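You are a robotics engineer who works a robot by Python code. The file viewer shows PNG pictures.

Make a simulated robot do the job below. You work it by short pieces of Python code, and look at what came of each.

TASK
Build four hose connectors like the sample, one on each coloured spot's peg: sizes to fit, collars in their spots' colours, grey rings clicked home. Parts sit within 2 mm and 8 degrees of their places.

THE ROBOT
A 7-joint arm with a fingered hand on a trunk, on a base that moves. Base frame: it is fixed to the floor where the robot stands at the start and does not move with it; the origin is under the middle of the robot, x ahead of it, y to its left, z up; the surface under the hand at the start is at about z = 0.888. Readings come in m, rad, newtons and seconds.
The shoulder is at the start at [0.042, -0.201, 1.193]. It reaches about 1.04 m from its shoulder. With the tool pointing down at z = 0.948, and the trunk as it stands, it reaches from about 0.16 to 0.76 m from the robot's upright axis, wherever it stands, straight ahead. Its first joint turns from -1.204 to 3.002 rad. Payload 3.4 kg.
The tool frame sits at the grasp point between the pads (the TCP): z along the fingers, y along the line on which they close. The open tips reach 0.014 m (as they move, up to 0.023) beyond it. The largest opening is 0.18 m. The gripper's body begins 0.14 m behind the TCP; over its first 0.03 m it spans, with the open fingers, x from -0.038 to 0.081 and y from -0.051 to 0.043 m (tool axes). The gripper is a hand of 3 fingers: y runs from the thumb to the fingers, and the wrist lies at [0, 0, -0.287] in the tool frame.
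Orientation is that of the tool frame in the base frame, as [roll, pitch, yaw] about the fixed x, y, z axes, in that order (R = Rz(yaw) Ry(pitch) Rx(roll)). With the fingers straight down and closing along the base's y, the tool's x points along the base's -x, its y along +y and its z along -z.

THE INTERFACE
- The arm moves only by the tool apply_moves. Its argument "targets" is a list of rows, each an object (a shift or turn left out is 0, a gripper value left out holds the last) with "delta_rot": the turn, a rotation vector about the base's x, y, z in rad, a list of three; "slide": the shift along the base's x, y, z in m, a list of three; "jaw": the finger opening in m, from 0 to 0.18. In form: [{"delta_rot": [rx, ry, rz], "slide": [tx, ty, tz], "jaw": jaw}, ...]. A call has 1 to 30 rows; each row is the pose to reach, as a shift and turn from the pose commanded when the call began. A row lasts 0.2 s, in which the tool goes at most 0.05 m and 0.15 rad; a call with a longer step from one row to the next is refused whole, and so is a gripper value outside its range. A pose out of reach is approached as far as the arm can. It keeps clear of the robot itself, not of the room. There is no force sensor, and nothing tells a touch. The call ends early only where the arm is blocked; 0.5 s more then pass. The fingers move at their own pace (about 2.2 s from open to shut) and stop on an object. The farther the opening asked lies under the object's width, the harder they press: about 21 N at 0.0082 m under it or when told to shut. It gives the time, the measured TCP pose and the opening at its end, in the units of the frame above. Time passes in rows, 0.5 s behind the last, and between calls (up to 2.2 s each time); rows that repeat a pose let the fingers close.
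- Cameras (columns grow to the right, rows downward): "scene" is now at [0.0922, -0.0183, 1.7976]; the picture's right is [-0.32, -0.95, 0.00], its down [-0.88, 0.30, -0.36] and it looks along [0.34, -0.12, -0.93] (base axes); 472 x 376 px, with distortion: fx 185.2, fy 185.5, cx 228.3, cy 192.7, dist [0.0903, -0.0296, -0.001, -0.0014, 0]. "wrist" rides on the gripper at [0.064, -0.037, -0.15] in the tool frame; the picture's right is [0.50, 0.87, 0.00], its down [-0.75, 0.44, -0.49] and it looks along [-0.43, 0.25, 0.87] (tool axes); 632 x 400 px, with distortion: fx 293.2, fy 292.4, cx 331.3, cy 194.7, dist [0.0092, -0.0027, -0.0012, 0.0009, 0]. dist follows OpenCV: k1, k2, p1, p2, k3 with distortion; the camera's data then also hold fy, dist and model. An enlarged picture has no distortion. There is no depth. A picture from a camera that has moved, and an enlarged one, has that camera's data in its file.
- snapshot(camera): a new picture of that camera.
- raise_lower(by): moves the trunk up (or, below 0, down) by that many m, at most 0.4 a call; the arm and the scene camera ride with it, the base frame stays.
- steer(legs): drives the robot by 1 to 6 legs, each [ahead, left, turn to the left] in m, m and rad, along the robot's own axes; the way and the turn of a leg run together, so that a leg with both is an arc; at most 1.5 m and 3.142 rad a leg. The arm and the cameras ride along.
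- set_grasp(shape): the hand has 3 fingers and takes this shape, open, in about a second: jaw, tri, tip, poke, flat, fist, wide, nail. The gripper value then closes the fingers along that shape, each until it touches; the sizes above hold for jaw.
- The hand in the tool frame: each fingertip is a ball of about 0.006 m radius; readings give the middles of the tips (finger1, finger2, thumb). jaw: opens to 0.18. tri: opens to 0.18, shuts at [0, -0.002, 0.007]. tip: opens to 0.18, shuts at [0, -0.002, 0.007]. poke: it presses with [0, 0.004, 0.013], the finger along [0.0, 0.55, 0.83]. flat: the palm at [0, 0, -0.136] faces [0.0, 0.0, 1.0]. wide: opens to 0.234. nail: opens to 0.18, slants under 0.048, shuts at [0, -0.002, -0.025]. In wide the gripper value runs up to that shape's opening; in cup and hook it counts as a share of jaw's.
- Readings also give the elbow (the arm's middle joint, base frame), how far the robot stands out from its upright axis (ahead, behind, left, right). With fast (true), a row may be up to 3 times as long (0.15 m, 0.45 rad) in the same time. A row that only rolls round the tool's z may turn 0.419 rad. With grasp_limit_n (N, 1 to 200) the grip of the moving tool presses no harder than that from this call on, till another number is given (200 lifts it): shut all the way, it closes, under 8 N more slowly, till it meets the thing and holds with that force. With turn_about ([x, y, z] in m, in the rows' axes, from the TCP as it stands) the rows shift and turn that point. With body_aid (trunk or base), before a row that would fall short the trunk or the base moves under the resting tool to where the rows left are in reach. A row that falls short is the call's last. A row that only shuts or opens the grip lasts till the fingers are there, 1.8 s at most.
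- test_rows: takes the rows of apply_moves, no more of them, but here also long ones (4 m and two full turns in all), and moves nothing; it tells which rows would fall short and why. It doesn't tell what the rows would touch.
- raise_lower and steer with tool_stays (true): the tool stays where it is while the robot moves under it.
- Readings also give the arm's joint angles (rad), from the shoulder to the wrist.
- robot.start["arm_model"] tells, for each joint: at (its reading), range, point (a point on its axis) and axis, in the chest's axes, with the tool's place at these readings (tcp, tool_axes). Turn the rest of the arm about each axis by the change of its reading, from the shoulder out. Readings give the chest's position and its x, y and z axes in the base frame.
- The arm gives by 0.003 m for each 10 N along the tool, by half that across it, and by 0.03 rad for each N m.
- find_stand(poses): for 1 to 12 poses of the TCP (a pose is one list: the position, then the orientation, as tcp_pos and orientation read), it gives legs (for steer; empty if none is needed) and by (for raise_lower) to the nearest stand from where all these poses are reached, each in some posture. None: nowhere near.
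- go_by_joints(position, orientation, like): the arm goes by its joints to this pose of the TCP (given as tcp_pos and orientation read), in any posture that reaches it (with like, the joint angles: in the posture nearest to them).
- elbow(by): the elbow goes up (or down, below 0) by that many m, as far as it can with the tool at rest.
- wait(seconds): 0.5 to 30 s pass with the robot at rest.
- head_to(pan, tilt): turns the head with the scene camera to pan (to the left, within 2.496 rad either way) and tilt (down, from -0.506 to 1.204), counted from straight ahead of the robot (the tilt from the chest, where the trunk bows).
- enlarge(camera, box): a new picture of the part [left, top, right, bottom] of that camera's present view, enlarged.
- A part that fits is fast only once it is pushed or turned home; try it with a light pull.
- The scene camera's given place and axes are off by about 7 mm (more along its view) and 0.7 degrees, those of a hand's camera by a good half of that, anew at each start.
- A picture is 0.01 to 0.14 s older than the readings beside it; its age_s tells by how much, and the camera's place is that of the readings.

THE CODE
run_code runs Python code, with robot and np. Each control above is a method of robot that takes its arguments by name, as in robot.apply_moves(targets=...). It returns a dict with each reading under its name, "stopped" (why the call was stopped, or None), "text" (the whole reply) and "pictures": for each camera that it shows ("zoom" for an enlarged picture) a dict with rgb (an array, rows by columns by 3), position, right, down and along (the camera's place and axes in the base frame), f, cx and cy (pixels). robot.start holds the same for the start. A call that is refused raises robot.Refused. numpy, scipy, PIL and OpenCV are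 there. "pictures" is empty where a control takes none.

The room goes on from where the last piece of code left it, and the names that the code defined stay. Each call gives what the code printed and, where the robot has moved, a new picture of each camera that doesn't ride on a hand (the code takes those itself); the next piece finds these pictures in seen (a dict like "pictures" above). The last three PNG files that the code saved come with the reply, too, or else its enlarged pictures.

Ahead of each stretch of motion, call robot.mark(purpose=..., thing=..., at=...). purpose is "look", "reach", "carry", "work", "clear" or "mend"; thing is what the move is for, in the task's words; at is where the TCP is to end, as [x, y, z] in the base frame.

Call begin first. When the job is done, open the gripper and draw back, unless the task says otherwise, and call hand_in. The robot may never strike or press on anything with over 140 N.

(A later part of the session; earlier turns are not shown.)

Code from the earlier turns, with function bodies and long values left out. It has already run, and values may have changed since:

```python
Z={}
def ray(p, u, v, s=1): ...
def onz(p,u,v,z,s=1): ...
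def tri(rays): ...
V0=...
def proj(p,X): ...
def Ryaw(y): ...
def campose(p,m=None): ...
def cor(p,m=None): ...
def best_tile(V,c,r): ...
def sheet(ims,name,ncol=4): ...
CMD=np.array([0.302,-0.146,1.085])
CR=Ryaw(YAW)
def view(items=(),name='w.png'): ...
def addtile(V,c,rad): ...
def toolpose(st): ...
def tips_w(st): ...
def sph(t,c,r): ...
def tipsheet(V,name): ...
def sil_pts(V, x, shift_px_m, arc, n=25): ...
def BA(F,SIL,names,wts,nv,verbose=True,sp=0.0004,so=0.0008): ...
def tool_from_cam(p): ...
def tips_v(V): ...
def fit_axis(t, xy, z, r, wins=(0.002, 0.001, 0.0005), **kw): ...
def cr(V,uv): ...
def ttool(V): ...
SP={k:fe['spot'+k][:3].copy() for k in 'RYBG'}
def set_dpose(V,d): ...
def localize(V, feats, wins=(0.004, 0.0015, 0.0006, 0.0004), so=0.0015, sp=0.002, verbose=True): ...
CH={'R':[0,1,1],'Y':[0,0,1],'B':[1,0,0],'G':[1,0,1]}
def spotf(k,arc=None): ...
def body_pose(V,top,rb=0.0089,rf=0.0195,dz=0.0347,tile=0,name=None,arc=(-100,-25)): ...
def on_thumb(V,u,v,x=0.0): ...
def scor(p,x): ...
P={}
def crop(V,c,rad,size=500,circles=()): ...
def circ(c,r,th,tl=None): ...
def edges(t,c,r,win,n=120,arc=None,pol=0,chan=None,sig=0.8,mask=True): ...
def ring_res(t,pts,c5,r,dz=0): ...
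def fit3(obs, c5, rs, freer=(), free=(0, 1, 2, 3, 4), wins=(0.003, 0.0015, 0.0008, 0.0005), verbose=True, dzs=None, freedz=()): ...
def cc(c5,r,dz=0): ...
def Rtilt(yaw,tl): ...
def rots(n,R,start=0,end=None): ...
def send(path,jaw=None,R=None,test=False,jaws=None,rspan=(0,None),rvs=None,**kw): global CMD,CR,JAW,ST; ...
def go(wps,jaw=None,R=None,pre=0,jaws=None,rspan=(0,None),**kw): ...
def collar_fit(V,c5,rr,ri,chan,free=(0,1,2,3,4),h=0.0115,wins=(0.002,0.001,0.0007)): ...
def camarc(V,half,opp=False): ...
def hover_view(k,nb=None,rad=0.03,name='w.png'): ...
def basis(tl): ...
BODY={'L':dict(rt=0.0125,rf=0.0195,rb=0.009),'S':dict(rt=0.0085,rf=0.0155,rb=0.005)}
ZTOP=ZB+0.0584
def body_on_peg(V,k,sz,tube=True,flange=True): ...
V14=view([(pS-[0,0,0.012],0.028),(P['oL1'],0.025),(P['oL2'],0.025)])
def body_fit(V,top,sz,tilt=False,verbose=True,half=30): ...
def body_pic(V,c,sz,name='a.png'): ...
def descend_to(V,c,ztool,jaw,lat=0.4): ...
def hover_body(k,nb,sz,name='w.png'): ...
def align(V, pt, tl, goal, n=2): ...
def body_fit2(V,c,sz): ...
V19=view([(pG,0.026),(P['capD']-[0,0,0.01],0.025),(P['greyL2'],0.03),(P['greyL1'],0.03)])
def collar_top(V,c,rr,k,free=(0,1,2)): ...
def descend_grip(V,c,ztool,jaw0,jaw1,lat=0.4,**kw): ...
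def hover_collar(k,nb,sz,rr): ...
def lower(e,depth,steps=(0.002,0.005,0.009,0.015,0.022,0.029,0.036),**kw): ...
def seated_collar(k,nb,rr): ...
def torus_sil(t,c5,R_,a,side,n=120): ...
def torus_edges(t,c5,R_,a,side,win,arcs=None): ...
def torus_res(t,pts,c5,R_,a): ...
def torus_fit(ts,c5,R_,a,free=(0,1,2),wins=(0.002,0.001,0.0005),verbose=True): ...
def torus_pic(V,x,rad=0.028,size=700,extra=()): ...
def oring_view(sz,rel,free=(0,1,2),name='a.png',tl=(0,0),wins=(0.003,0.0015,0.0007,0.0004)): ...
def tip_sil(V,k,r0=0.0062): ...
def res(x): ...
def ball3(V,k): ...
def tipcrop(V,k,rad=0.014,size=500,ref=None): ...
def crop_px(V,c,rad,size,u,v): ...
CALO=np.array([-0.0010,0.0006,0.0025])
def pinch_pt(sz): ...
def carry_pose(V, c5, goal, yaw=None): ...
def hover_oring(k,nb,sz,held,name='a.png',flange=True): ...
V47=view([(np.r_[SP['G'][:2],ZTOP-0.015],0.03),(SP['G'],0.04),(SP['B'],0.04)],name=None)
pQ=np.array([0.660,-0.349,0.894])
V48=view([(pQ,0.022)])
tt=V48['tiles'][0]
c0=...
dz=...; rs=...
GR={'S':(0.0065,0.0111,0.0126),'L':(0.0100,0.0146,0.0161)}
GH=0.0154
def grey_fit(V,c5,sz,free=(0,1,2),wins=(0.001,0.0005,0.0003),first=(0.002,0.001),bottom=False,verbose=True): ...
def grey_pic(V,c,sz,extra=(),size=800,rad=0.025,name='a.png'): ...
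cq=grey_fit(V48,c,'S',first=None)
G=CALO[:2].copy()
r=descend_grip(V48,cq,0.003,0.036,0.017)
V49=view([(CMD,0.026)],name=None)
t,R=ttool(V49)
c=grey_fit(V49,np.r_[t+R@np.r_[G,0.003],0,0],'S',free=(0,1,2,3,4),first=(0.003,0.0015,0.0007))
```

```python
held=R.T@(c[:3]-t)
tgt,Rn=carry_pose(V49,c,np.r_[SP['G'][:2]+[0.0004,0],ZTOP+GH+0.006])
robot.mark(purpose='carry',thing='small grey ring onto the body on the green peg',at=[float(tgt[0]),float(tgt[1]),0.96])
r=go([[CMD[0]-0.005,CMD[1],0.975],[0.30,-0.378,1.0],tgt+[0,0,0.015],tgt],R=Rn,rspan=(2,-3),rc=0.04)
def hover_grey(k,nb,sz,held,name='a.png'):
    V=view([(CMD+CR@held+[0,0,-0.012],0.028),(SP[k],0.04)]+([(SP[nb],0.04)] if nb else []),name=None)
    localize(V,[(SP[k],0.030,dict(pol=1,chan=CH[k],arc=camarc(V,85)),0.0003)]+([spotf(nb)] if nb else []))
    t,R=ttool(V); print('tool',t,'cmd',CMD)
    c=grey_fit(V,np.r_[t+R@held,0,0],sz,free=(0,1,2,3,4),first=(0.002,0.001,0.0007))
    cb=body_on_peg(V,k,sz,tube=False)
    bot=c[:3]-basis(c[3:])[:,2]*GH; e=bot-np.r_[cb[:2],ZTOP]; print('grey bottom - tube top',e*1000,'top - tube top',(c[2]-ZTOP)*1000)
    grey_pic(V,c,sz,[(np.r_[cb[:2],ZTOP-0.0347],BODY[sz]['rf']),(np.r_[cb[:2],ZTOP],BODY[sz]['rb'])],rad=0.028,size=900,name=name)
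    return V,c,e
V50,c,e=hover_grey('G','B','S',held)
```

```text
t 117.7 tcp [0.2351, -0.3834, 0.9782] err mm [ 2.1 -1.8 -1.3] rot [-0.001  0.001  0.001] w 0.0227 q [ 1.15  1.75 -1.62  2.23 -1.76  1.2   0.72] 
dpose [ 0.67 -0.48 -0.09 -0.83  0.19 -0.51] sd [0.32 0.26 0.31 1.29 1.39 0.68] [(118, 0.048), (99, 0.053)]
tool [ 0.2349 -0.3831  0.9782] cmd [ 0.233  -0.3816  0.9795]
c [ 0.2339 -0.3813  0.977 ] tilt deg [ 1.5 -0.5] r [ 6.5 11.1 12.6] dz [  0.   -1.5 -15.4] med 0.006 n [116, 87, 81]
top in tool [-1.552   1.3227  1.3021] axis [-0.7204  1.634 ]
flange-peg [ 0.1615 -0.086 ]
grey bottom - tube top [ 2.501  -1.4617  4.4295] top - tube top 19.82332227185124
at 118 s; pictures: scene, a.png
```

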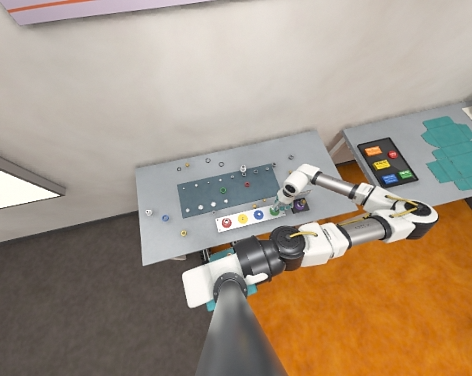

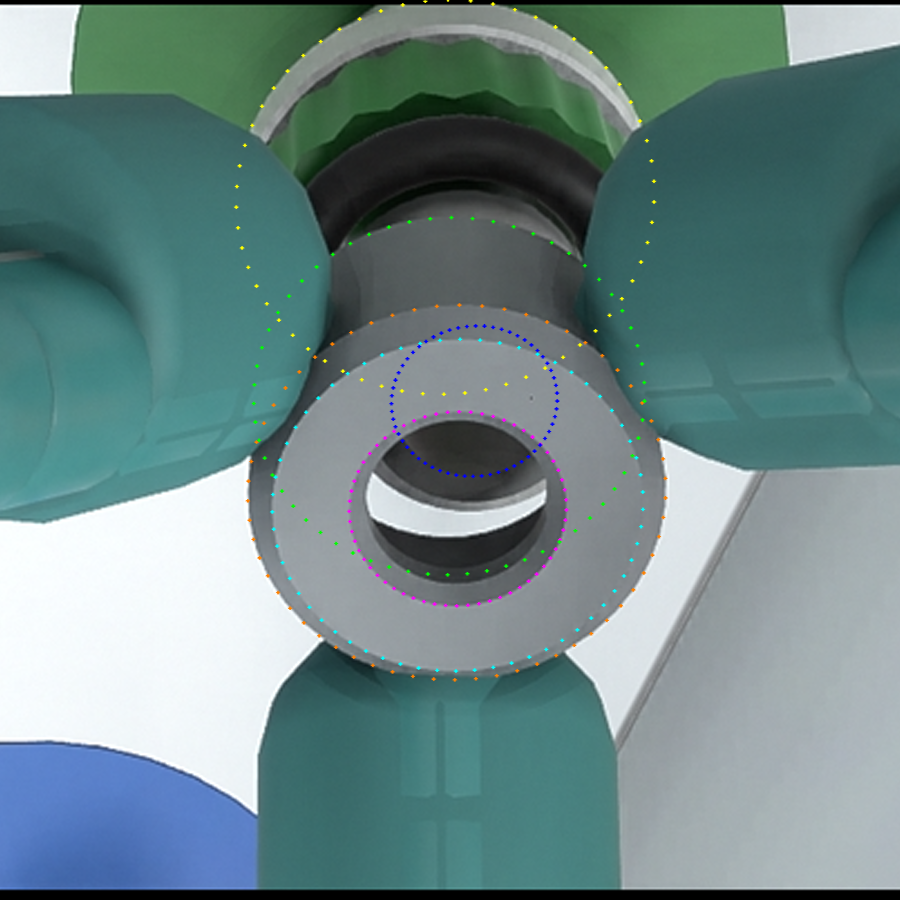

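```python
bot=c[:3]-basis(c[3:])[:,2]*GH
cn,Rn=align(V50,bot,c[3:],bot-e+[0,0,0.0012])
r=send([CMD+(cn-CMD)*[0.7,0.7,0.3],cn],R=Rn)
V51,c,e=hover_grey('G','B','S',held)
```

```text
t 118.8 tcp [0.2321, -0.3813, 0.9762] err mm [ 2.1 -1.3 -0.2] rot [0.    0.    0.001] w 0.0222 q [ 1.14  1.76 -1.62  2.26 -1.8   1.17  0.75] 
dpose [ 1.3  -2.2   0.07 -1.2  -0.02 -0.91] sd [0.32 0.26 0.31 1.3  1.4  0.69] [(118, 0.047), (97, 0.057)]
tool [ 0.2319 -0.3815  0.9754] cmd [ 0.23   -0.38    0.9764]
c [ 0.2313 -0.3798  0.974 ] tilt deg [ 1.1 -0.4] r [ 6.5 11.1 12.6] dz [  0.   -1.5 -15.4] med 0.026 n [119, 88, 81]
top in tool [-1.4502  0.8883  1.4823] axis [-0.6144  0.4005]
flange-peg [ 0.212  -0.1126]
grey bottom - tube top [-0.0456  0.0039  1.3606] top - tube top 16.757320808041932
at 119 s; pictures: scene, a.png
```

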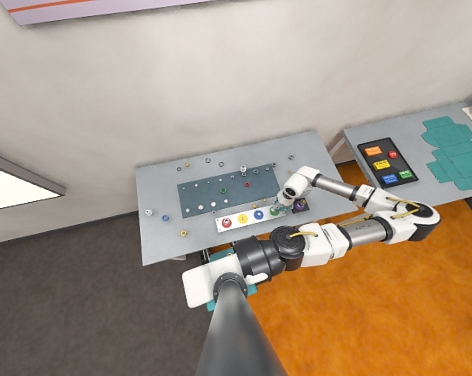

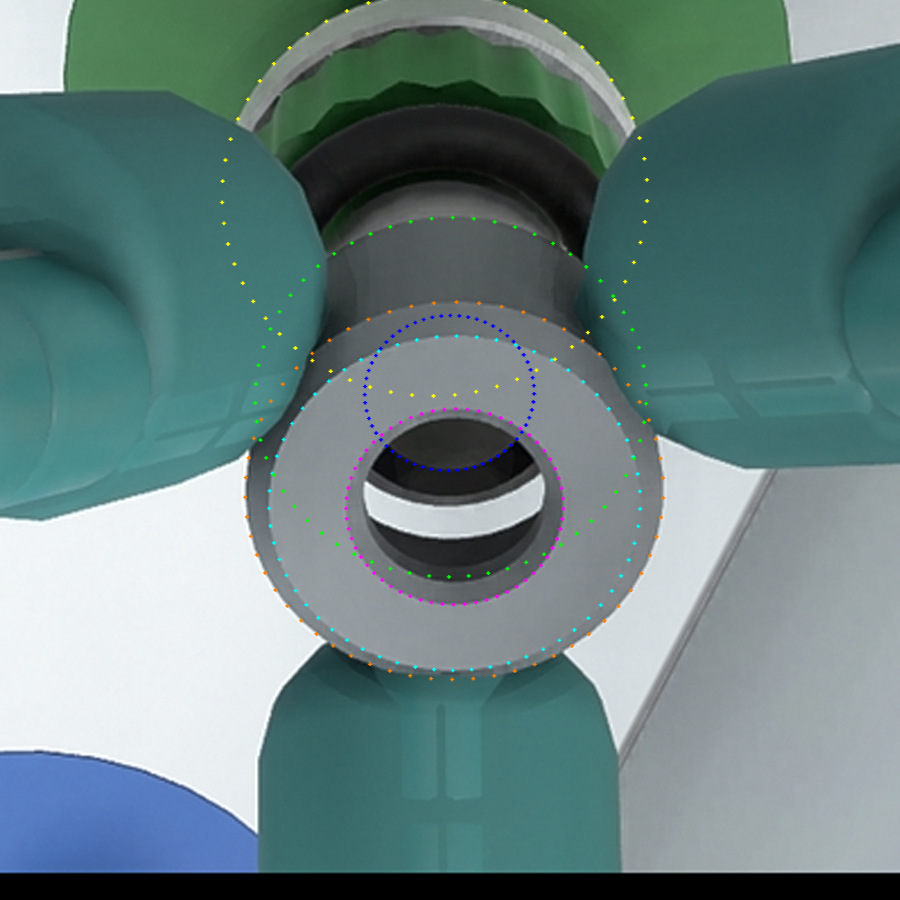

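```python
robot.mark(purpose='work',thing='small grey ring: press home',at=[float(CMD[0]),float(CMD[1]),float(CMD[2]-0.015)])
r=lower([0.0001,0,0],0.0146,steps=(0.002,0.005,0.009))
V52,c,e=hover_grey('G','B','S',held)
```

```text
t 120.1 tcp [0.2304, -0.3815, 0.9622] err mm [ 0.5 -1.5  0.4] rot [0.    0.    0.001] w 0.0223 q [ 1.12  1.74 -1.64  2.25 -1.83  1.13  0.76] 
dpose [ 0.89 -0.46 -0.74 -0.79  0.2   1.56] sd [0.3  0.25 0.3  1.31 1.4  0.7 ] [(108, 0.046), (99, 0.059)]
tool [ 0.2316 -0.3804  0.962 ] cmd [ 0.2299 -0.38    0.9618]
c [ 0.2317 -0.3842  0.9734] tilt deg [18.1  8.6] r [ 6.5 11.1 12.6] dz [  0.   -1.5 -15.4] med 0.044 n [55, 39, 81]
top in tool [  3.546   -0.5787 -11.4052] axis [-12.2621 -14.0502]
flange-peg [0.0261 0.1283]
grey bottom - tube top [-3.8577 -6.9439  1.6718] top - tube top 16.164185654287564
at 120 s; pictures: scene, a.png
```

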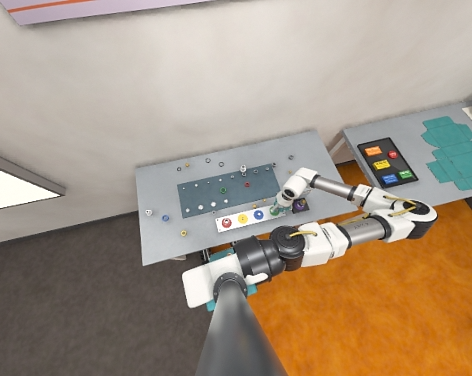

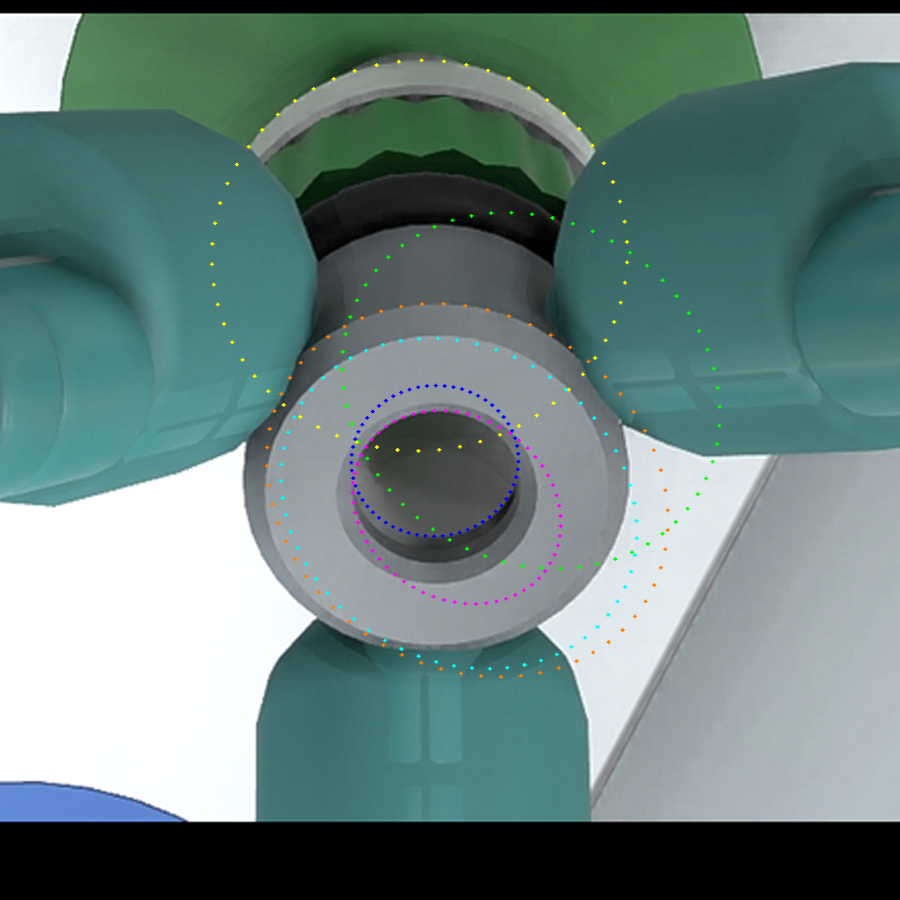

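```python
def grey_fit(V,c5,sz,free=(0,1,2),first=(0.0015,0.001),verbose=True):
    tt=V['tiles'][0]; rs=GR[sz]
    obs=[(tt,0,0,dict(pol=1)),(tt,1,0,dict(pol=-1)),(tt,2,1,dict(pol=-1,arc=camarc(V,50)))]
    best=None
    offs=[(0,0)] if not first else [(a,b) for a in (-0.0012,0,0.0012) for b in (-0.0012,0,0.0012)]
    for a,b_ in offs:
        try: c,_,_=fit3(obs,np.array(c5)+[a,b_,0,0,0],rs,dzs=[0,-0.0015,-GH],free=(0,1),wins=(0.0008,0.0005),verbose=False)
        except Exception: continue
        sc=0
        for t_,ri,di,kw in obs:
            cc_=c.copy(); cc_[2]+=[0,-0.0015][di]; pts,st=edges(t_,cc_,rs[ri],0.0004,**kw)
            if len(pts): sc+=((np.abs(ring_res(t_,pts,c,rs[ri],[0,-0.0015][di]))<0.00015)&(st>3)).sum()
        if best is None or sc>best[0]: best=(sc,c)
    c,_,_=fit3(obs,best[1],rs,dzs=[0,-0.0015,-GH],free=free,wins=(0.0005,0.0004,0.0003),verbose=verbose)
    t,R=ttool(V); print('top in tool',R.T@(c[:3]-t)*1000,'axis',np.degrees(R.T@basis(c[3:])[:,2])[:2])
    return c
t,R=ttool(V52); c=grey_fit(V52,np.r_[t+R@np.array([-0.00145,0.0009,0.0015]),0,0],'S',free=(0,1,2,3,4))
print('top - tube top',(c[:3]-np.r_[SP['G'][:2],ZTOP])*1000); held=R.T@(c[:3]-t)
grey_pic(V52,c,'S',[(np.r_[SP['G'][:2],ZTOP],0.0055)],rad=0.028,size=900)
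```

```text
c [ 0.2307 -0.379   0.961 ] tilt deg [ 0.7 -0.4] r [ 6.5 11.1 12.6] dz [  0.   -1.5 -15.4] med 0.006 n [118, 97, 83]
top in tool [-1.2345  1.1691  1.1185] axis [-0.4457  0.8046]
top - tube top [-0.1335  0.6327  3.7556]
at 120 s; pictures: a.png
```

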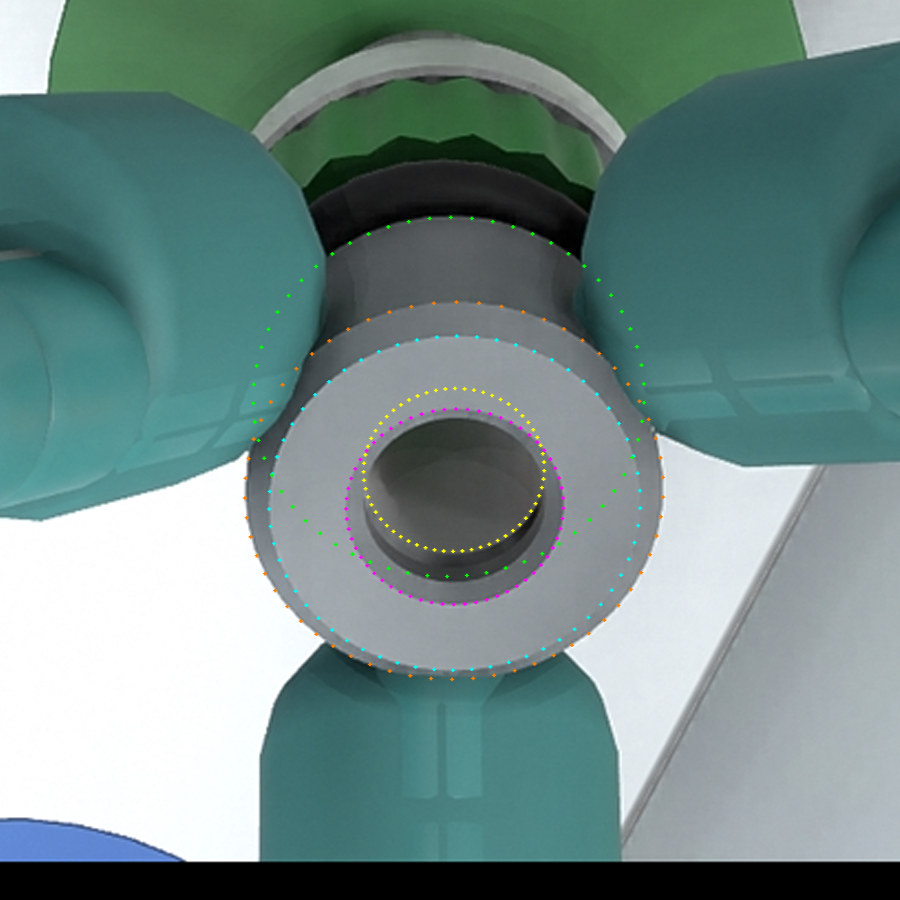

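```python
zseat=CMD[2]
r=send([CMD+[0,0,-z] for z in (0.003,0.0055,0.0075)]); print(r['fingertips'])
V53,c,e=hover_grey('G','B','S',held)
```

```text
t 121.1 tcp [0.2312, -0.3798, 0.9601] err mm [1.3 0.2 5.8] rot [ 0.    -0.005  0.001] w 0.023 q [ 1.12  1.74 -1.65  2.25 -1.83  1.12  0.77] 
[[0.0144, 0.0081, 0.0061], [-0.0144, 0.0076, 0.0067], [0.0003, -0.0156, 0.0062]]
dpose [ 1.42 -1.85 -0.57 -1.11  0.16  0.14] sd [0.3  0.25 0.31 1.32 1.4  0.71] [(109, 0.046), (98, 0.059)]
tool [ 0.2316 -0.3801  0.9591] cmd [ 0.2299 -0.38    0.9543]
c [ 0.2308 -0.3787  0.9599] tilt deg [-0.   0.5] r [ 6.5 11.1 12.6] dz [  0.   -1.5 -15.4] med 0.02 n [113, 98, 89]
top in tool [-1.2419  1.1014 -0.6874] axis [-1.2318  1.429 ]
flange-peg [0.0882 0.3873]
grey bottom - tube top [ -0.0683   0.3805 -12.7392] top - tube top 2.660160702811054
at 121 s; pictures: scene, a.png
```

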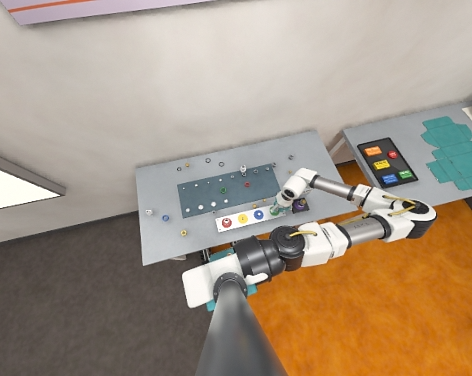

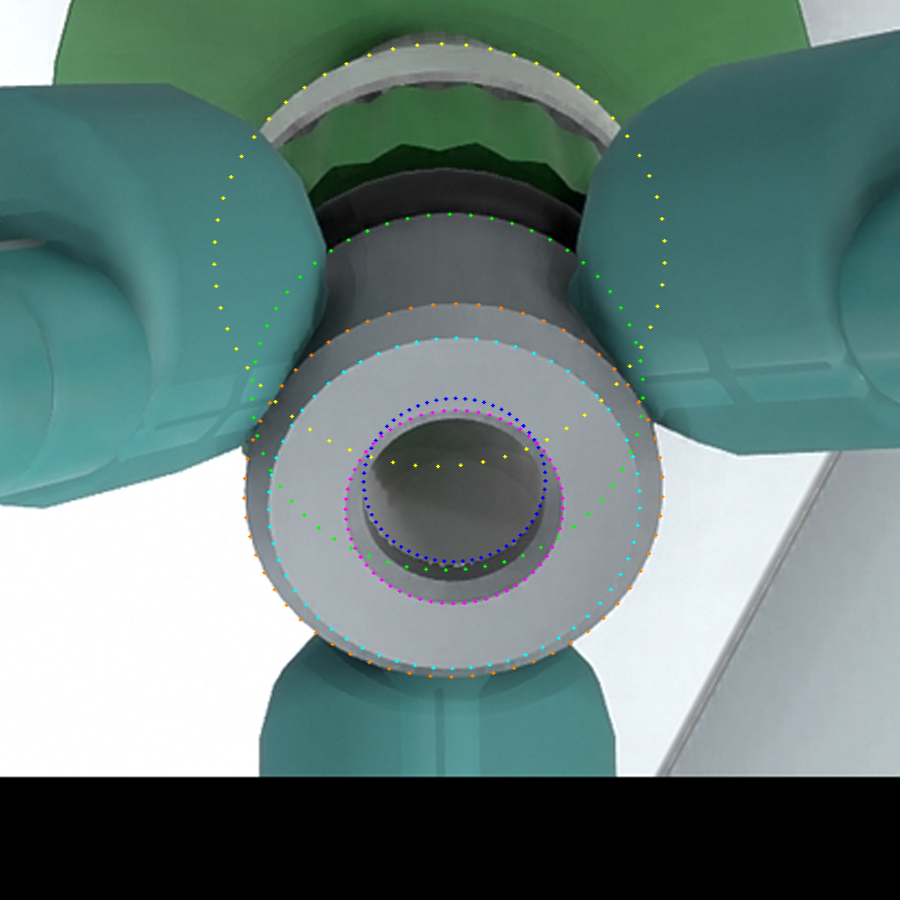

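```python
robot.mark(purpose='work',thing='small grey ring: light pull to check',at=[float(CMD[0]),float(CMD[1]),0.963])
held=np.array([-0.0012,0.0011,-0.0005])
r=send([np.r_[CMD[:2],z] for z in (0.958,0.961,0.9635)])
V54,c,e=hover_grey('G','B','S',held)
```

```text
t 122.3 tcp [0.2309, -0.3799, 0.9628] err mm [ 1.   0.1 -0.7] rot [-0.002 -0.    -0.   ] w 0.0218 q [ 1.12  1.75 -1.64  2.25 -1.82  1.13  0.76] 
dpose [ 1.88 -1.46 -1.23 -1.13  0.02  0.  ] sd [0.3  0.24 0.3  1.29 1.39 0.66] [(112, 0.046), (107, 0.057)]
tool [ 0.2308 -0.3809  0.9627] cmd [ 0.2299 -0.38    0.9635]
c [ 0.2305 -0.3795  0.962 ] tilt deg [ 0.3 -0.7] r [ 6.5 11.1 12.6] dz [  0.   -1.5 -15.4] med 0.003 n [116, 75, 69]
top in tool [-1.2967  0.5721  0.655 ] axis [-0.0564  1.0567]
flange-peg [-0.6803  0.8828]
grey bottom - tube top [  0.2766  -0.5315 -10.5486] top - tube top 4.849894181845782
at 122 s; pictures: scene, a.png
```

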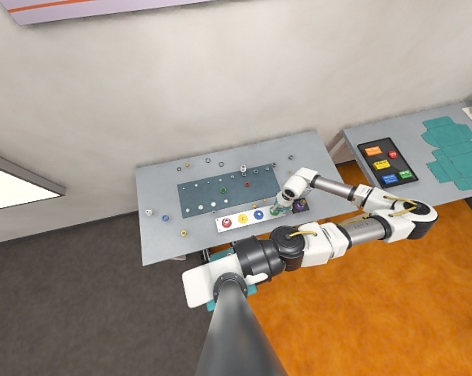

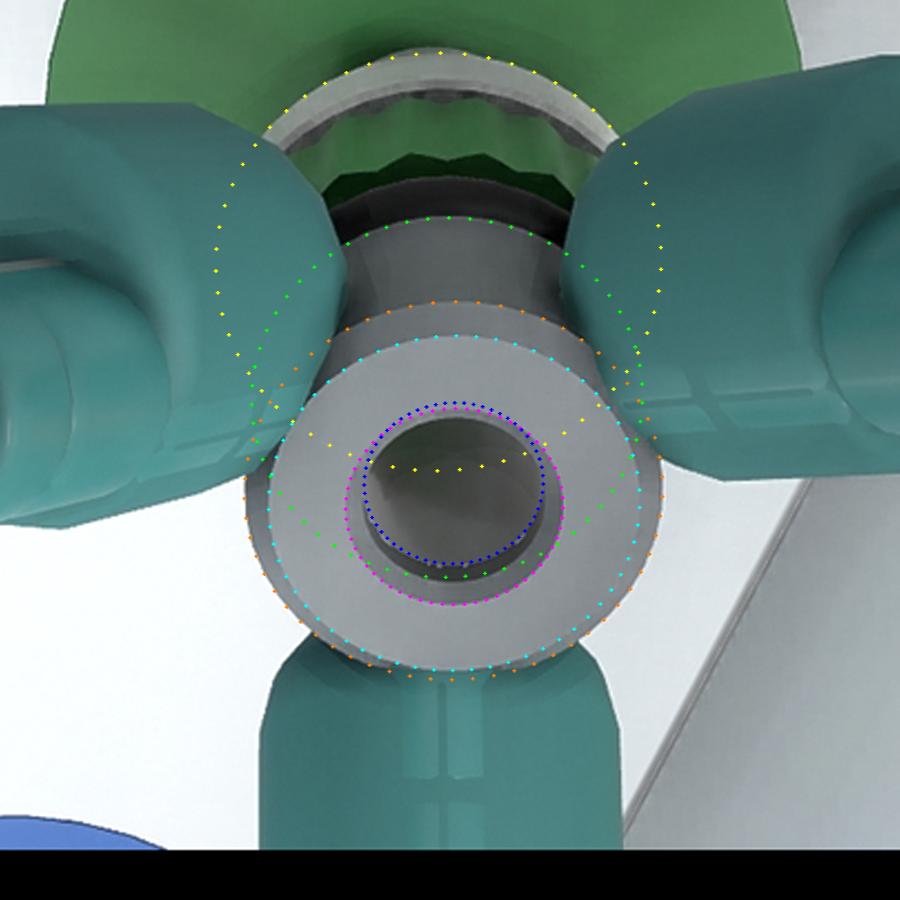

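```python
r=send([np.r_[CMD[:2],z] for z in (0.961,0.9598)]+[np.r_[CMD[:2],0.9598]]*2,jaws=[None,None,None,0.04])
V55=view([(np.r_[SP['G'][:2],ZTOP-0.012],0.03)],name=None)
pD=np.array([0.4424,-0.5793,0.900])
robot.mark(purpose='clear',thing='small grey ring',at=[float(CMD[0]),float(CMD[1]),0.995])
robot.mark(purpose='reach',thing='small brass cap',at=[0.4424,-0.5793,0.903])
r=go([[CMD[0],CMD[1],1.0],[0.39,-0.41,0.99],[pD[0],pD[1]+0.015,0.96],[pD[0],pD[1],0.94]],jaws=[0.04]*3+[0.030],R=Ryaw(1.36),rspan=(2,None),rc=0.05)
V56=view([(pD-[0,0,0.005],0.018),(P['greyL1'],0.028)])
sheet([crop(V55,np.r_[SP['G'][:2],ZTOP-0.012],0.028,700),crop(V56,pD-[0,0,0.005],0.018,700)],'a.png',2)
```

```text
t 124.3 tcp [0.2292, -0.3787, 0.9603] err mm [-0.7  1.3  0.5] rot [-0.002 -0.    -0.   ] w 0.04 q [ 1.11  1.74 -1.64  2.25 -1.83  1.13  0.77] 
t 128.1 tcp [0.442, -0.5796, 0.9386] err mm [-0.4 -0.3 -1.4] rot [-0.001 -0.001  0.002] w 0.0298 q [ 1.07  1.4  -1.43  1.3  -1.55  1.2   0.09]
at 128 s; pictures: scene, w.png, a.png
```

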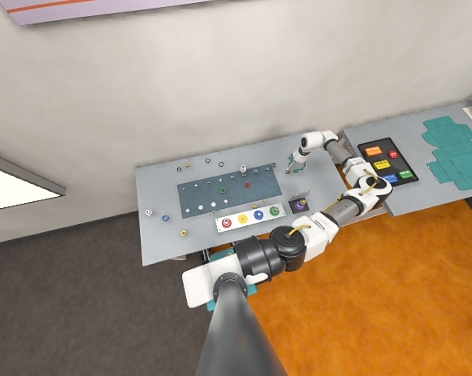

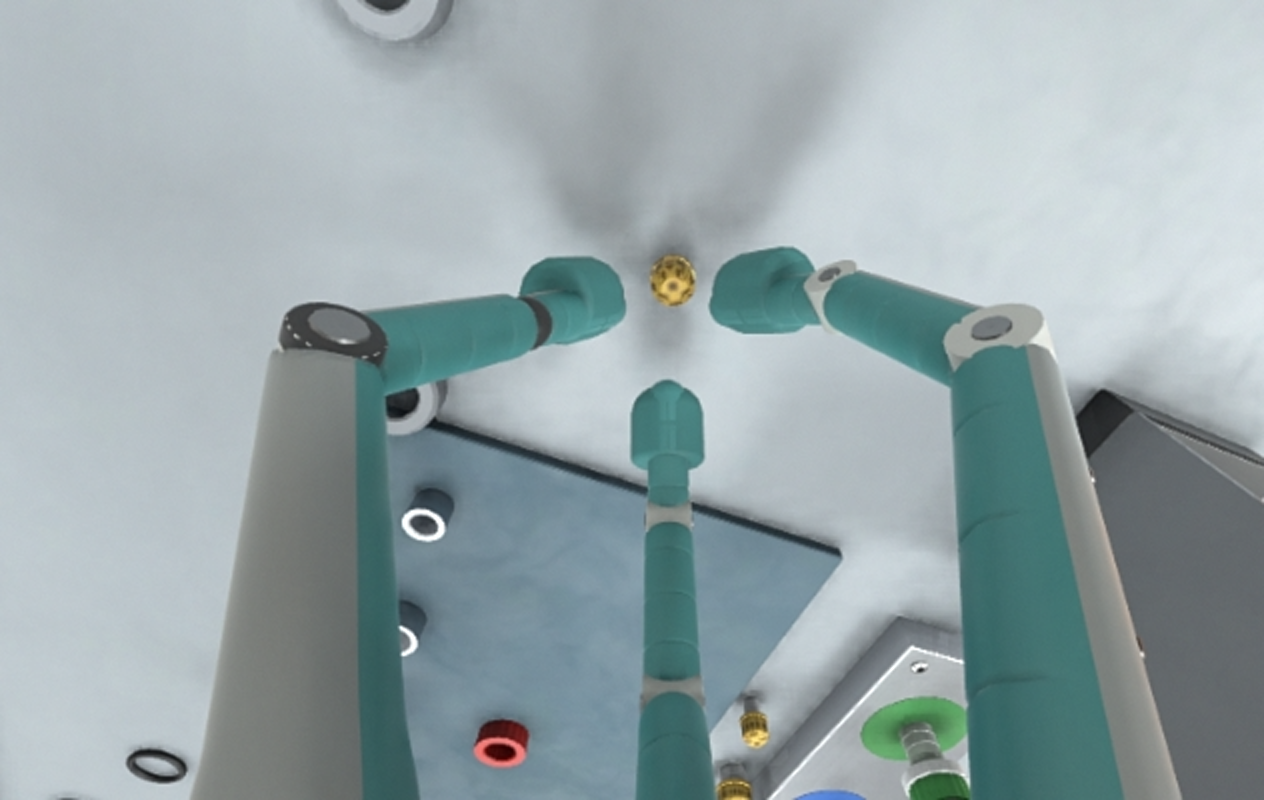

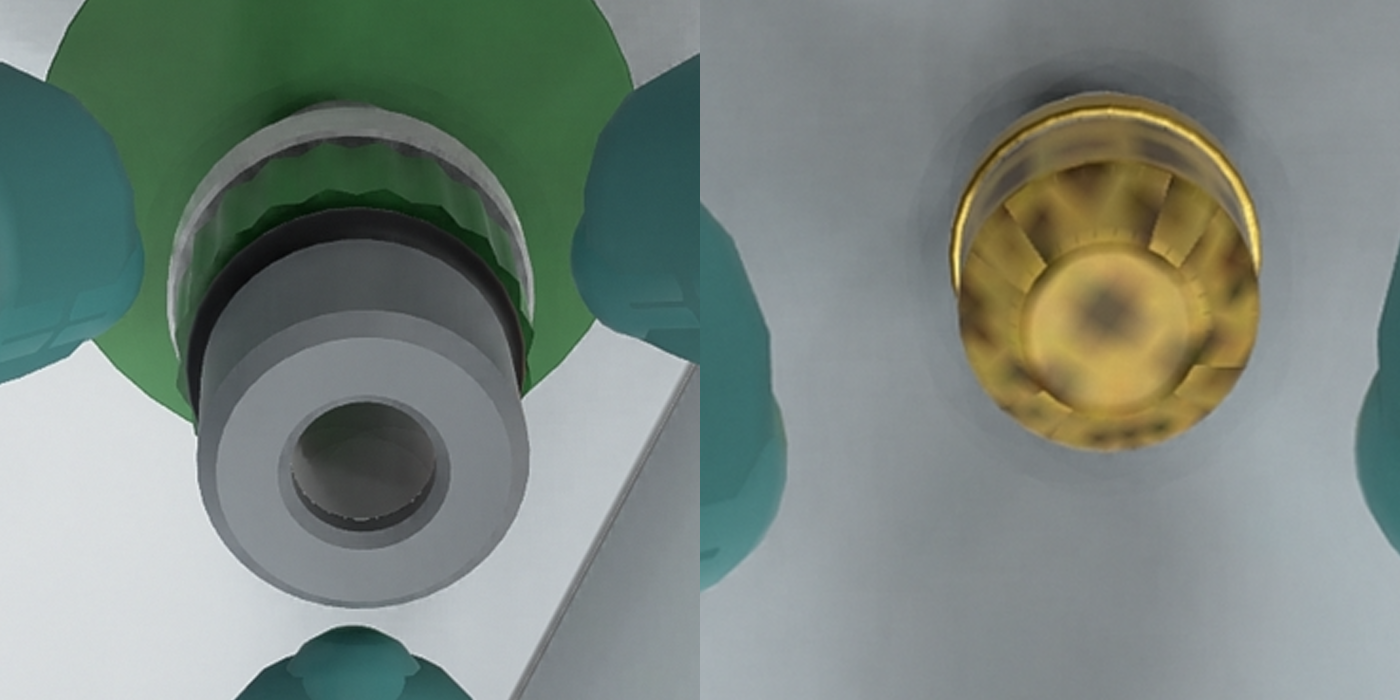

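```python
GOLD=[0.6,0.4,-1]
def cap_obs(V,tt,stem=False):
    d=campose(tt)[0]-V['_c'][:3]; a=np.arctan2(d[1],d[0]); A=lambda h,o=0:(a+o-np.radians(h),a+o+np.radians(h))
    obs=[(tt,1,1,dict(pol=-1,chan=GOLD,arc=A(70))),(tt,2,2,dict(pol=-1,chan=GOLD,arc=A(65,np.pi))),(tt,2,2,dict(arc=A(50)))]
    if stem: obs.append((tt,0,0,dict(arc=A(60),pol=-1)))
    return obs
t19=best_tile(V19,pD,0.012); c19=np.r_[onz(cor(t19),*proj(cor(t19),P['capD']-[0,0,0.01])[0],0.893)[:2],0.878,0,0]
def crop_ray(V,c,rad,size,u,v):
    t=best_tile(V,np.array(c),rad); pc=cor(t); uv=proj(pc,c)[0]; h=rad*t['f']/np.dot(np.array(c)-pc['position'],pc['along']); k=size/(2*h)
    return ray(pc,(u-size/2)/k+uv[0],(v-size/2)/k+uv[1])
def hit(r_,z): return r_[0]+r_[1]*(z-r_[0][2])/r_[1][2]
c19[:2]=hit(crop_ray(V19,P['capD']-[0,0,0.01],0.025,600,257,296),0.8975)[:2]; V19['_c']=c19
c19,rs,dz=fit3(cap_obs(V19,t19,True),c19,[0.0049,0.0081,0.0076],dzs=[0,0.0098,0.0195],free=(0,1),freer=(0,1,2),freedz=(1,2),wins=(0.001,0.0006,0.0004))
t56=V56['tiles'][0]; c56=np.r_[hit(crop_ray(V56,pD-[0,0,0.005],0.018,700,408,306),0.8975)[:2],0.878,0,0]; V56['_c']=c56
c56,rs2,_=fit3(cap_obs(V56,t56),c56,rs,dzs=dz,free=(0,1),freer=(1,2),wins=(0.001,0.0006,0.0004))
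sheet([crop(V,c[:3]+[0,0,0.012],0.016,700,[cc(c,r_[i],dz[i]) for i in range(3)]) for V,c,r_ in ((V19,c19,rs),(V56,c56,rs2))],'a.png',2)
```

```text
c [ 0.4429 -0.5845  0.878 ] tilt deg [0. 0.] r [4.9  7.96 7.46] dz [ 0.   11.12 21.04] med 0.035 n [117, 116, 115, 120]
c [ 0.4408 -0.5837  0.878 ] tilt deg [0. 0.] r [4.9  7.94 7.57] dz [ 0.   11.12 21.04] med 0.041 n [111, 120, 117]
at 128 s; pictures: a.png
```

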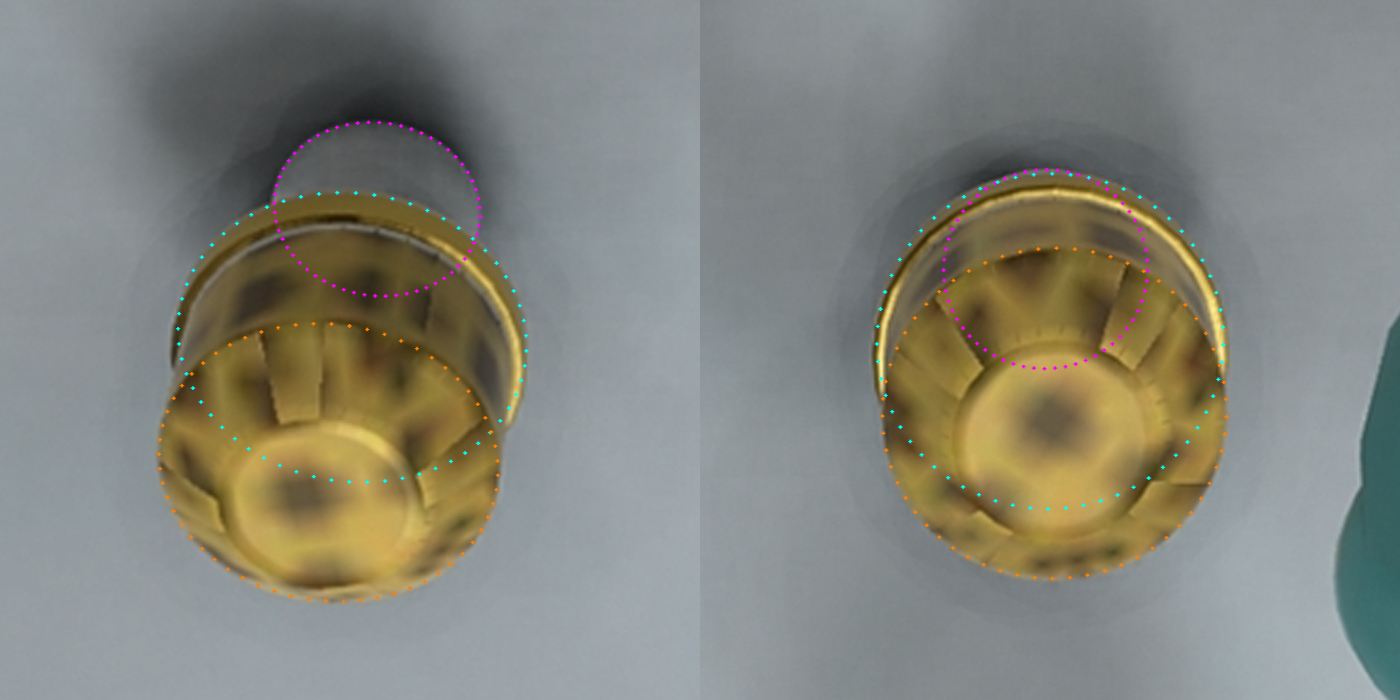

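```python
CP={'S':[0.0049,0.0080,0.0075],'L':[0.0084,0.0115,0.0110]}; CDZ=[0,0.011,0.021]
def cap_fit(V,c5,sz,free=(0,1),stem=False,search=0.0015,half=None):
    tt=V['tiles'][0]; V['_c']=np.array(c5); rs=CP[sz]; obs=cap_obs(V,tt,stem)
    if half:
        for o in obs:
            a=o[3]['arc']; m_=(a[0]+a[1])/2
            if o[1]!=2 or o[3].get('chan') is None: o[3]['arc']=(m_-np.radians(half),m_+np.radians(half))
    best=None
    for a in (-search,0,search):
      for b_ in (-search,0,search):
        try: c,_,_=fit3(obs,np.array(c5)+[a,b_,0,0,0],rs,dzs=CDZ,free=(0,1),wins=(0.001,0.0005),verbose=False)
        except Exception: continue
        sc=0
        for t_,ri,di,kw in obs:
            cc_=c.copy(); cc_[:3]+=basis(c[3:])[:,2]*CDZ[di]; pts,st=edges(t_,cc_,rs[ri],0.0004,**kw)
            if len(pts): sc+=((np.abs(ring_res(t_,pts,c,rs[ri],CDZ[di]))<0.00015)&(st>3)).sum()
        if best is None or sc>best[0]: best=(sc,c)
    c,_,_=fit3(obs,best[1],rs,dzs=CDZ,free=free,wins=(0.0008,0.0005,0.0003))
    t,R=ttool(V); print('foot in tool',R.T@(c[:3]-t)*1000,'axis',np.degrees(R.T@basis(c[3:])[:,2])[:2])
    return c
def cap_pic(V,c,sz,extra=(),rad=0.02,size=800,name='a.png'):
    sheet([crop(V,c[:3]+[0,0,0.01],rad,size,[cc(c,CP[sz][i],CDZ[i]) for i in range(3)]+list(extra))],name,1)
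c=cap_fit(V56,c56,'S')
r=descend_to(V56,c,0.027,0.027)
V57=view([(CMD+[0,0,-0.015],0.02)],name=None); t,R=ttool(V57)
c=cap_fit(V57,np.r_[t+R@np.r_[G,0.027],0,0],'S',free=(0,1,2),stem=True); cap_pic(V57,c,'S')
```

```text
c [ 0.4408 -0.5836  0.878 ] tilt deg [0. 0.] r [4.9 8.  7.5] dz [ 0. 11. 21.] med 0.063 n [99, 120, 119]
foot in tool [ 5.3154 -0.6456 61.8028] axis [-0.2021 -0.0093]
t 129.4 tcp [0.4409, -0.5851, 0.906] err mm [-1.4  0.5  0.8] rot [-0.001 -0.001  0.002] w 0.0279 q [ 1.1   1.37 -1.56  1.24 -1.51  1.12  0.06] 
c [ 0.4409 -0.5839  0.8802] tilt deg [0. 0.] r [4.9 8.  7.5] dz [ 0. 11. 21.] med 0.038 n [99, 120, 111, 120]
foot in tool [-0.2846  0.1323 26.4709] axis [-0.144  -0.0005]
at 129 s; pictures: scene, a.png
```

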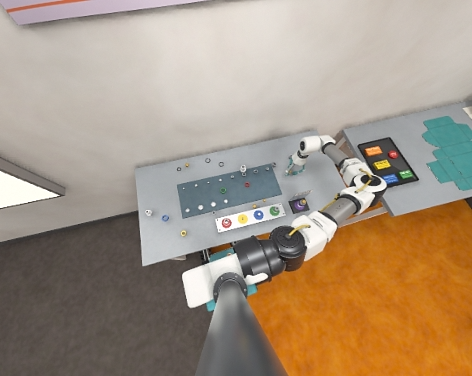

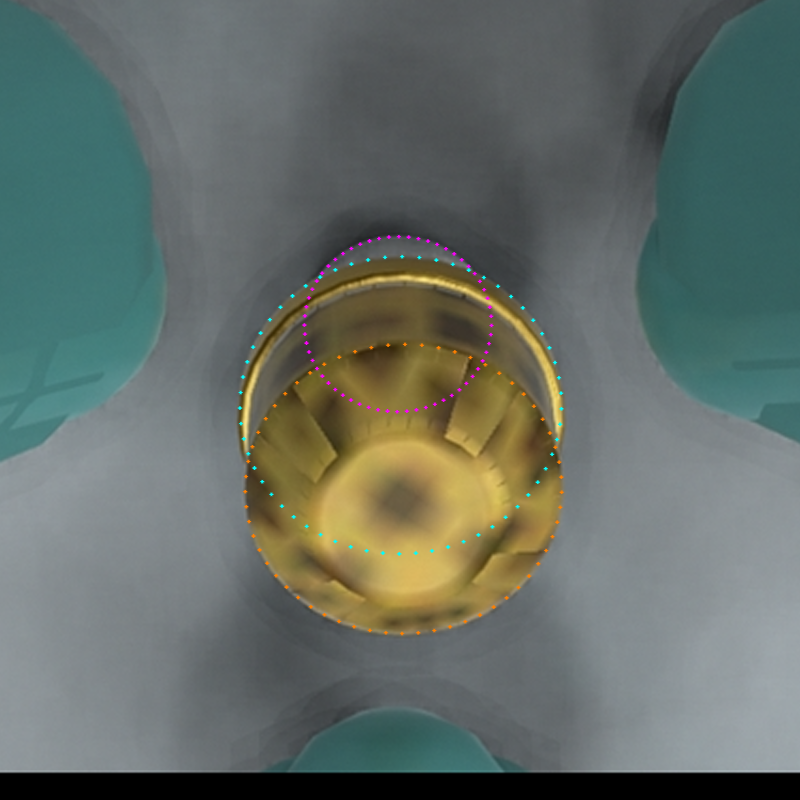

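```python
r=send([CMD,CMD],jaws=[0.019,0.0115]); print(r['fingertips'])
V58=view([(CMD+[0,0,-0.015],0.02)],name=None); t,R=ttool(V58)
c=cap_fit(V58,np.r_[t+R@np.r_[G,0.027],0,0],'S',free=(0,1,3,4),stem=True,half=30); cap_pic(V58,c,'S')
```

```text
t 131.0 tcp [0.4408, -0.585, 0.9059] err mm [-1.5  0.6  0.7] rot [-0.001 -0.001  0.002] w 0.0183 q [ 1.1   1.37 -1.56  1.24 -1.51  1.12  0.06] 
[[0.0105, 0.0064, 0.005], [-0.0078, 0.0051, 0.0048], [-0.0001, -0.0108, 0.0051]]
c [ 0.4411 -0.5832  0.8795] tilt deg [-0.8 -0.5] r [4.9 8.  7.5] dz [ 0. 11. 21.] med 0.038 n [114, 50, 92, 120]
foot in tool [-0.9237  0.0733 27.    ] axis [0.4968 0.6764]
at 131 s; pictures: scene, a.png
```

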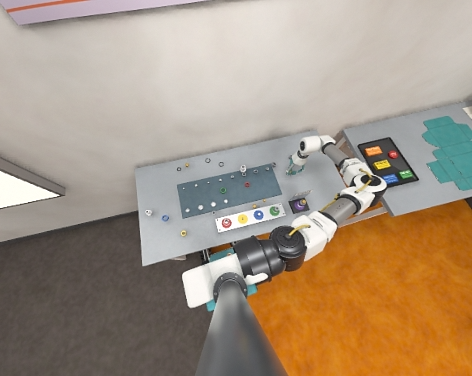

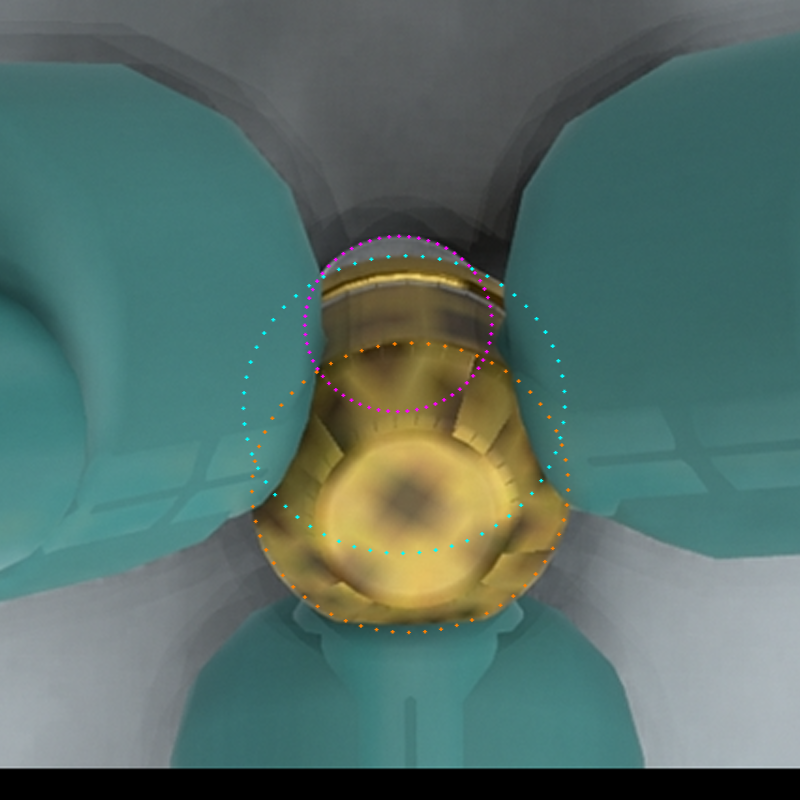

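```python
ZGT=ZTOP+0.0025
held=np.array([-0.0009,0.0001,0.026])
tg=np.r_[SP['G'][:2],ZGT+0.006]-CR@held
robot.mark(purpose='carry',thing='small brass cap to the green connector',at=[float(a) for a in tg-[0,0,0.016]])
r=go([CMD+[0,0,0.05],[0.37,-0.43,1.0],tg+[0.02,0,0.008],tg])
def hover_cap(k,nb,sz,held,name='a.png',free=(0,1,2,3,4)):
    V=view([(CMD+CR@held+[0,0,0.002],0.026),(SP[k],0.04)]+([(SP[nb],0.04)] if nb else []),name='w.png')
    localize(V,[(SP[k],0.030,dict(pol=1,chan=CH[k],arc=camarc(V,85)),0.0003)]+([spotf(nb)] if nb else []))
    t,R=ttool(V); print('tool',t,'cmd',CMD)
    c=cap_fit(V,np.r_[t+R@held,0,0],sz,free=free,stem=True)
    cb=body_on_peg(V,k,sz,tube=False)
    e=c[:3]-np.r_[cb[:2],ZGT]; print('cap foot - grey top',e*1000)
    cap_pic(V,c-[0,0,0,0,0],sz,[(np.r_[cb[:2],ZGT],GR[sz][0]),(np.r_[cb[:2],ZGT],GR[sz][1]),(np.r_[cb[:2],ZTOP-0.0347],BODY[sz]['rf'])],rad=0.032,size=900,name=name)
    return V,c,e
V59,c,e=hover_cap('G','B','S',held)
```

```text
t 134.7 tcp [0.2303, -0.3814, 0.9917] err mm [-0.4 -0.9  0. ] rot [-0.003  0.001 -0.   ] w 0.0188 q [ 1.1   1.8  -1.54  2.31 -1.79  1.19  0.76] 
dpose [ 0.72 -0.72 -0.66 -0.93  0.09 -0.18] sd [0.35 0.29 0.3  1.31 1.41 0.67] [(119, 0.046), (97, 0.054)]
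tool [ 0.2309 -0.3815  0.9916] cmd [ 0.2307 -0.3805  0.9917]
c [ 0.2314 -0.3813  0.9656] tilt deg [-0.4 -0. ] r [4.9 8.  7.5] dz [ 0. 11. 21.] med 0.033 n [52, 50, 51, 98]
foot in tool [-0.306  -0.4654 25.9952] axis [0.1028 0.4699]
flange-peg [-0.5317  0.4629]
cap foot - grey top [ 1.1463 -2.1414  5.9454]
at 135 s; pictures: scene, w.png, a.png
```

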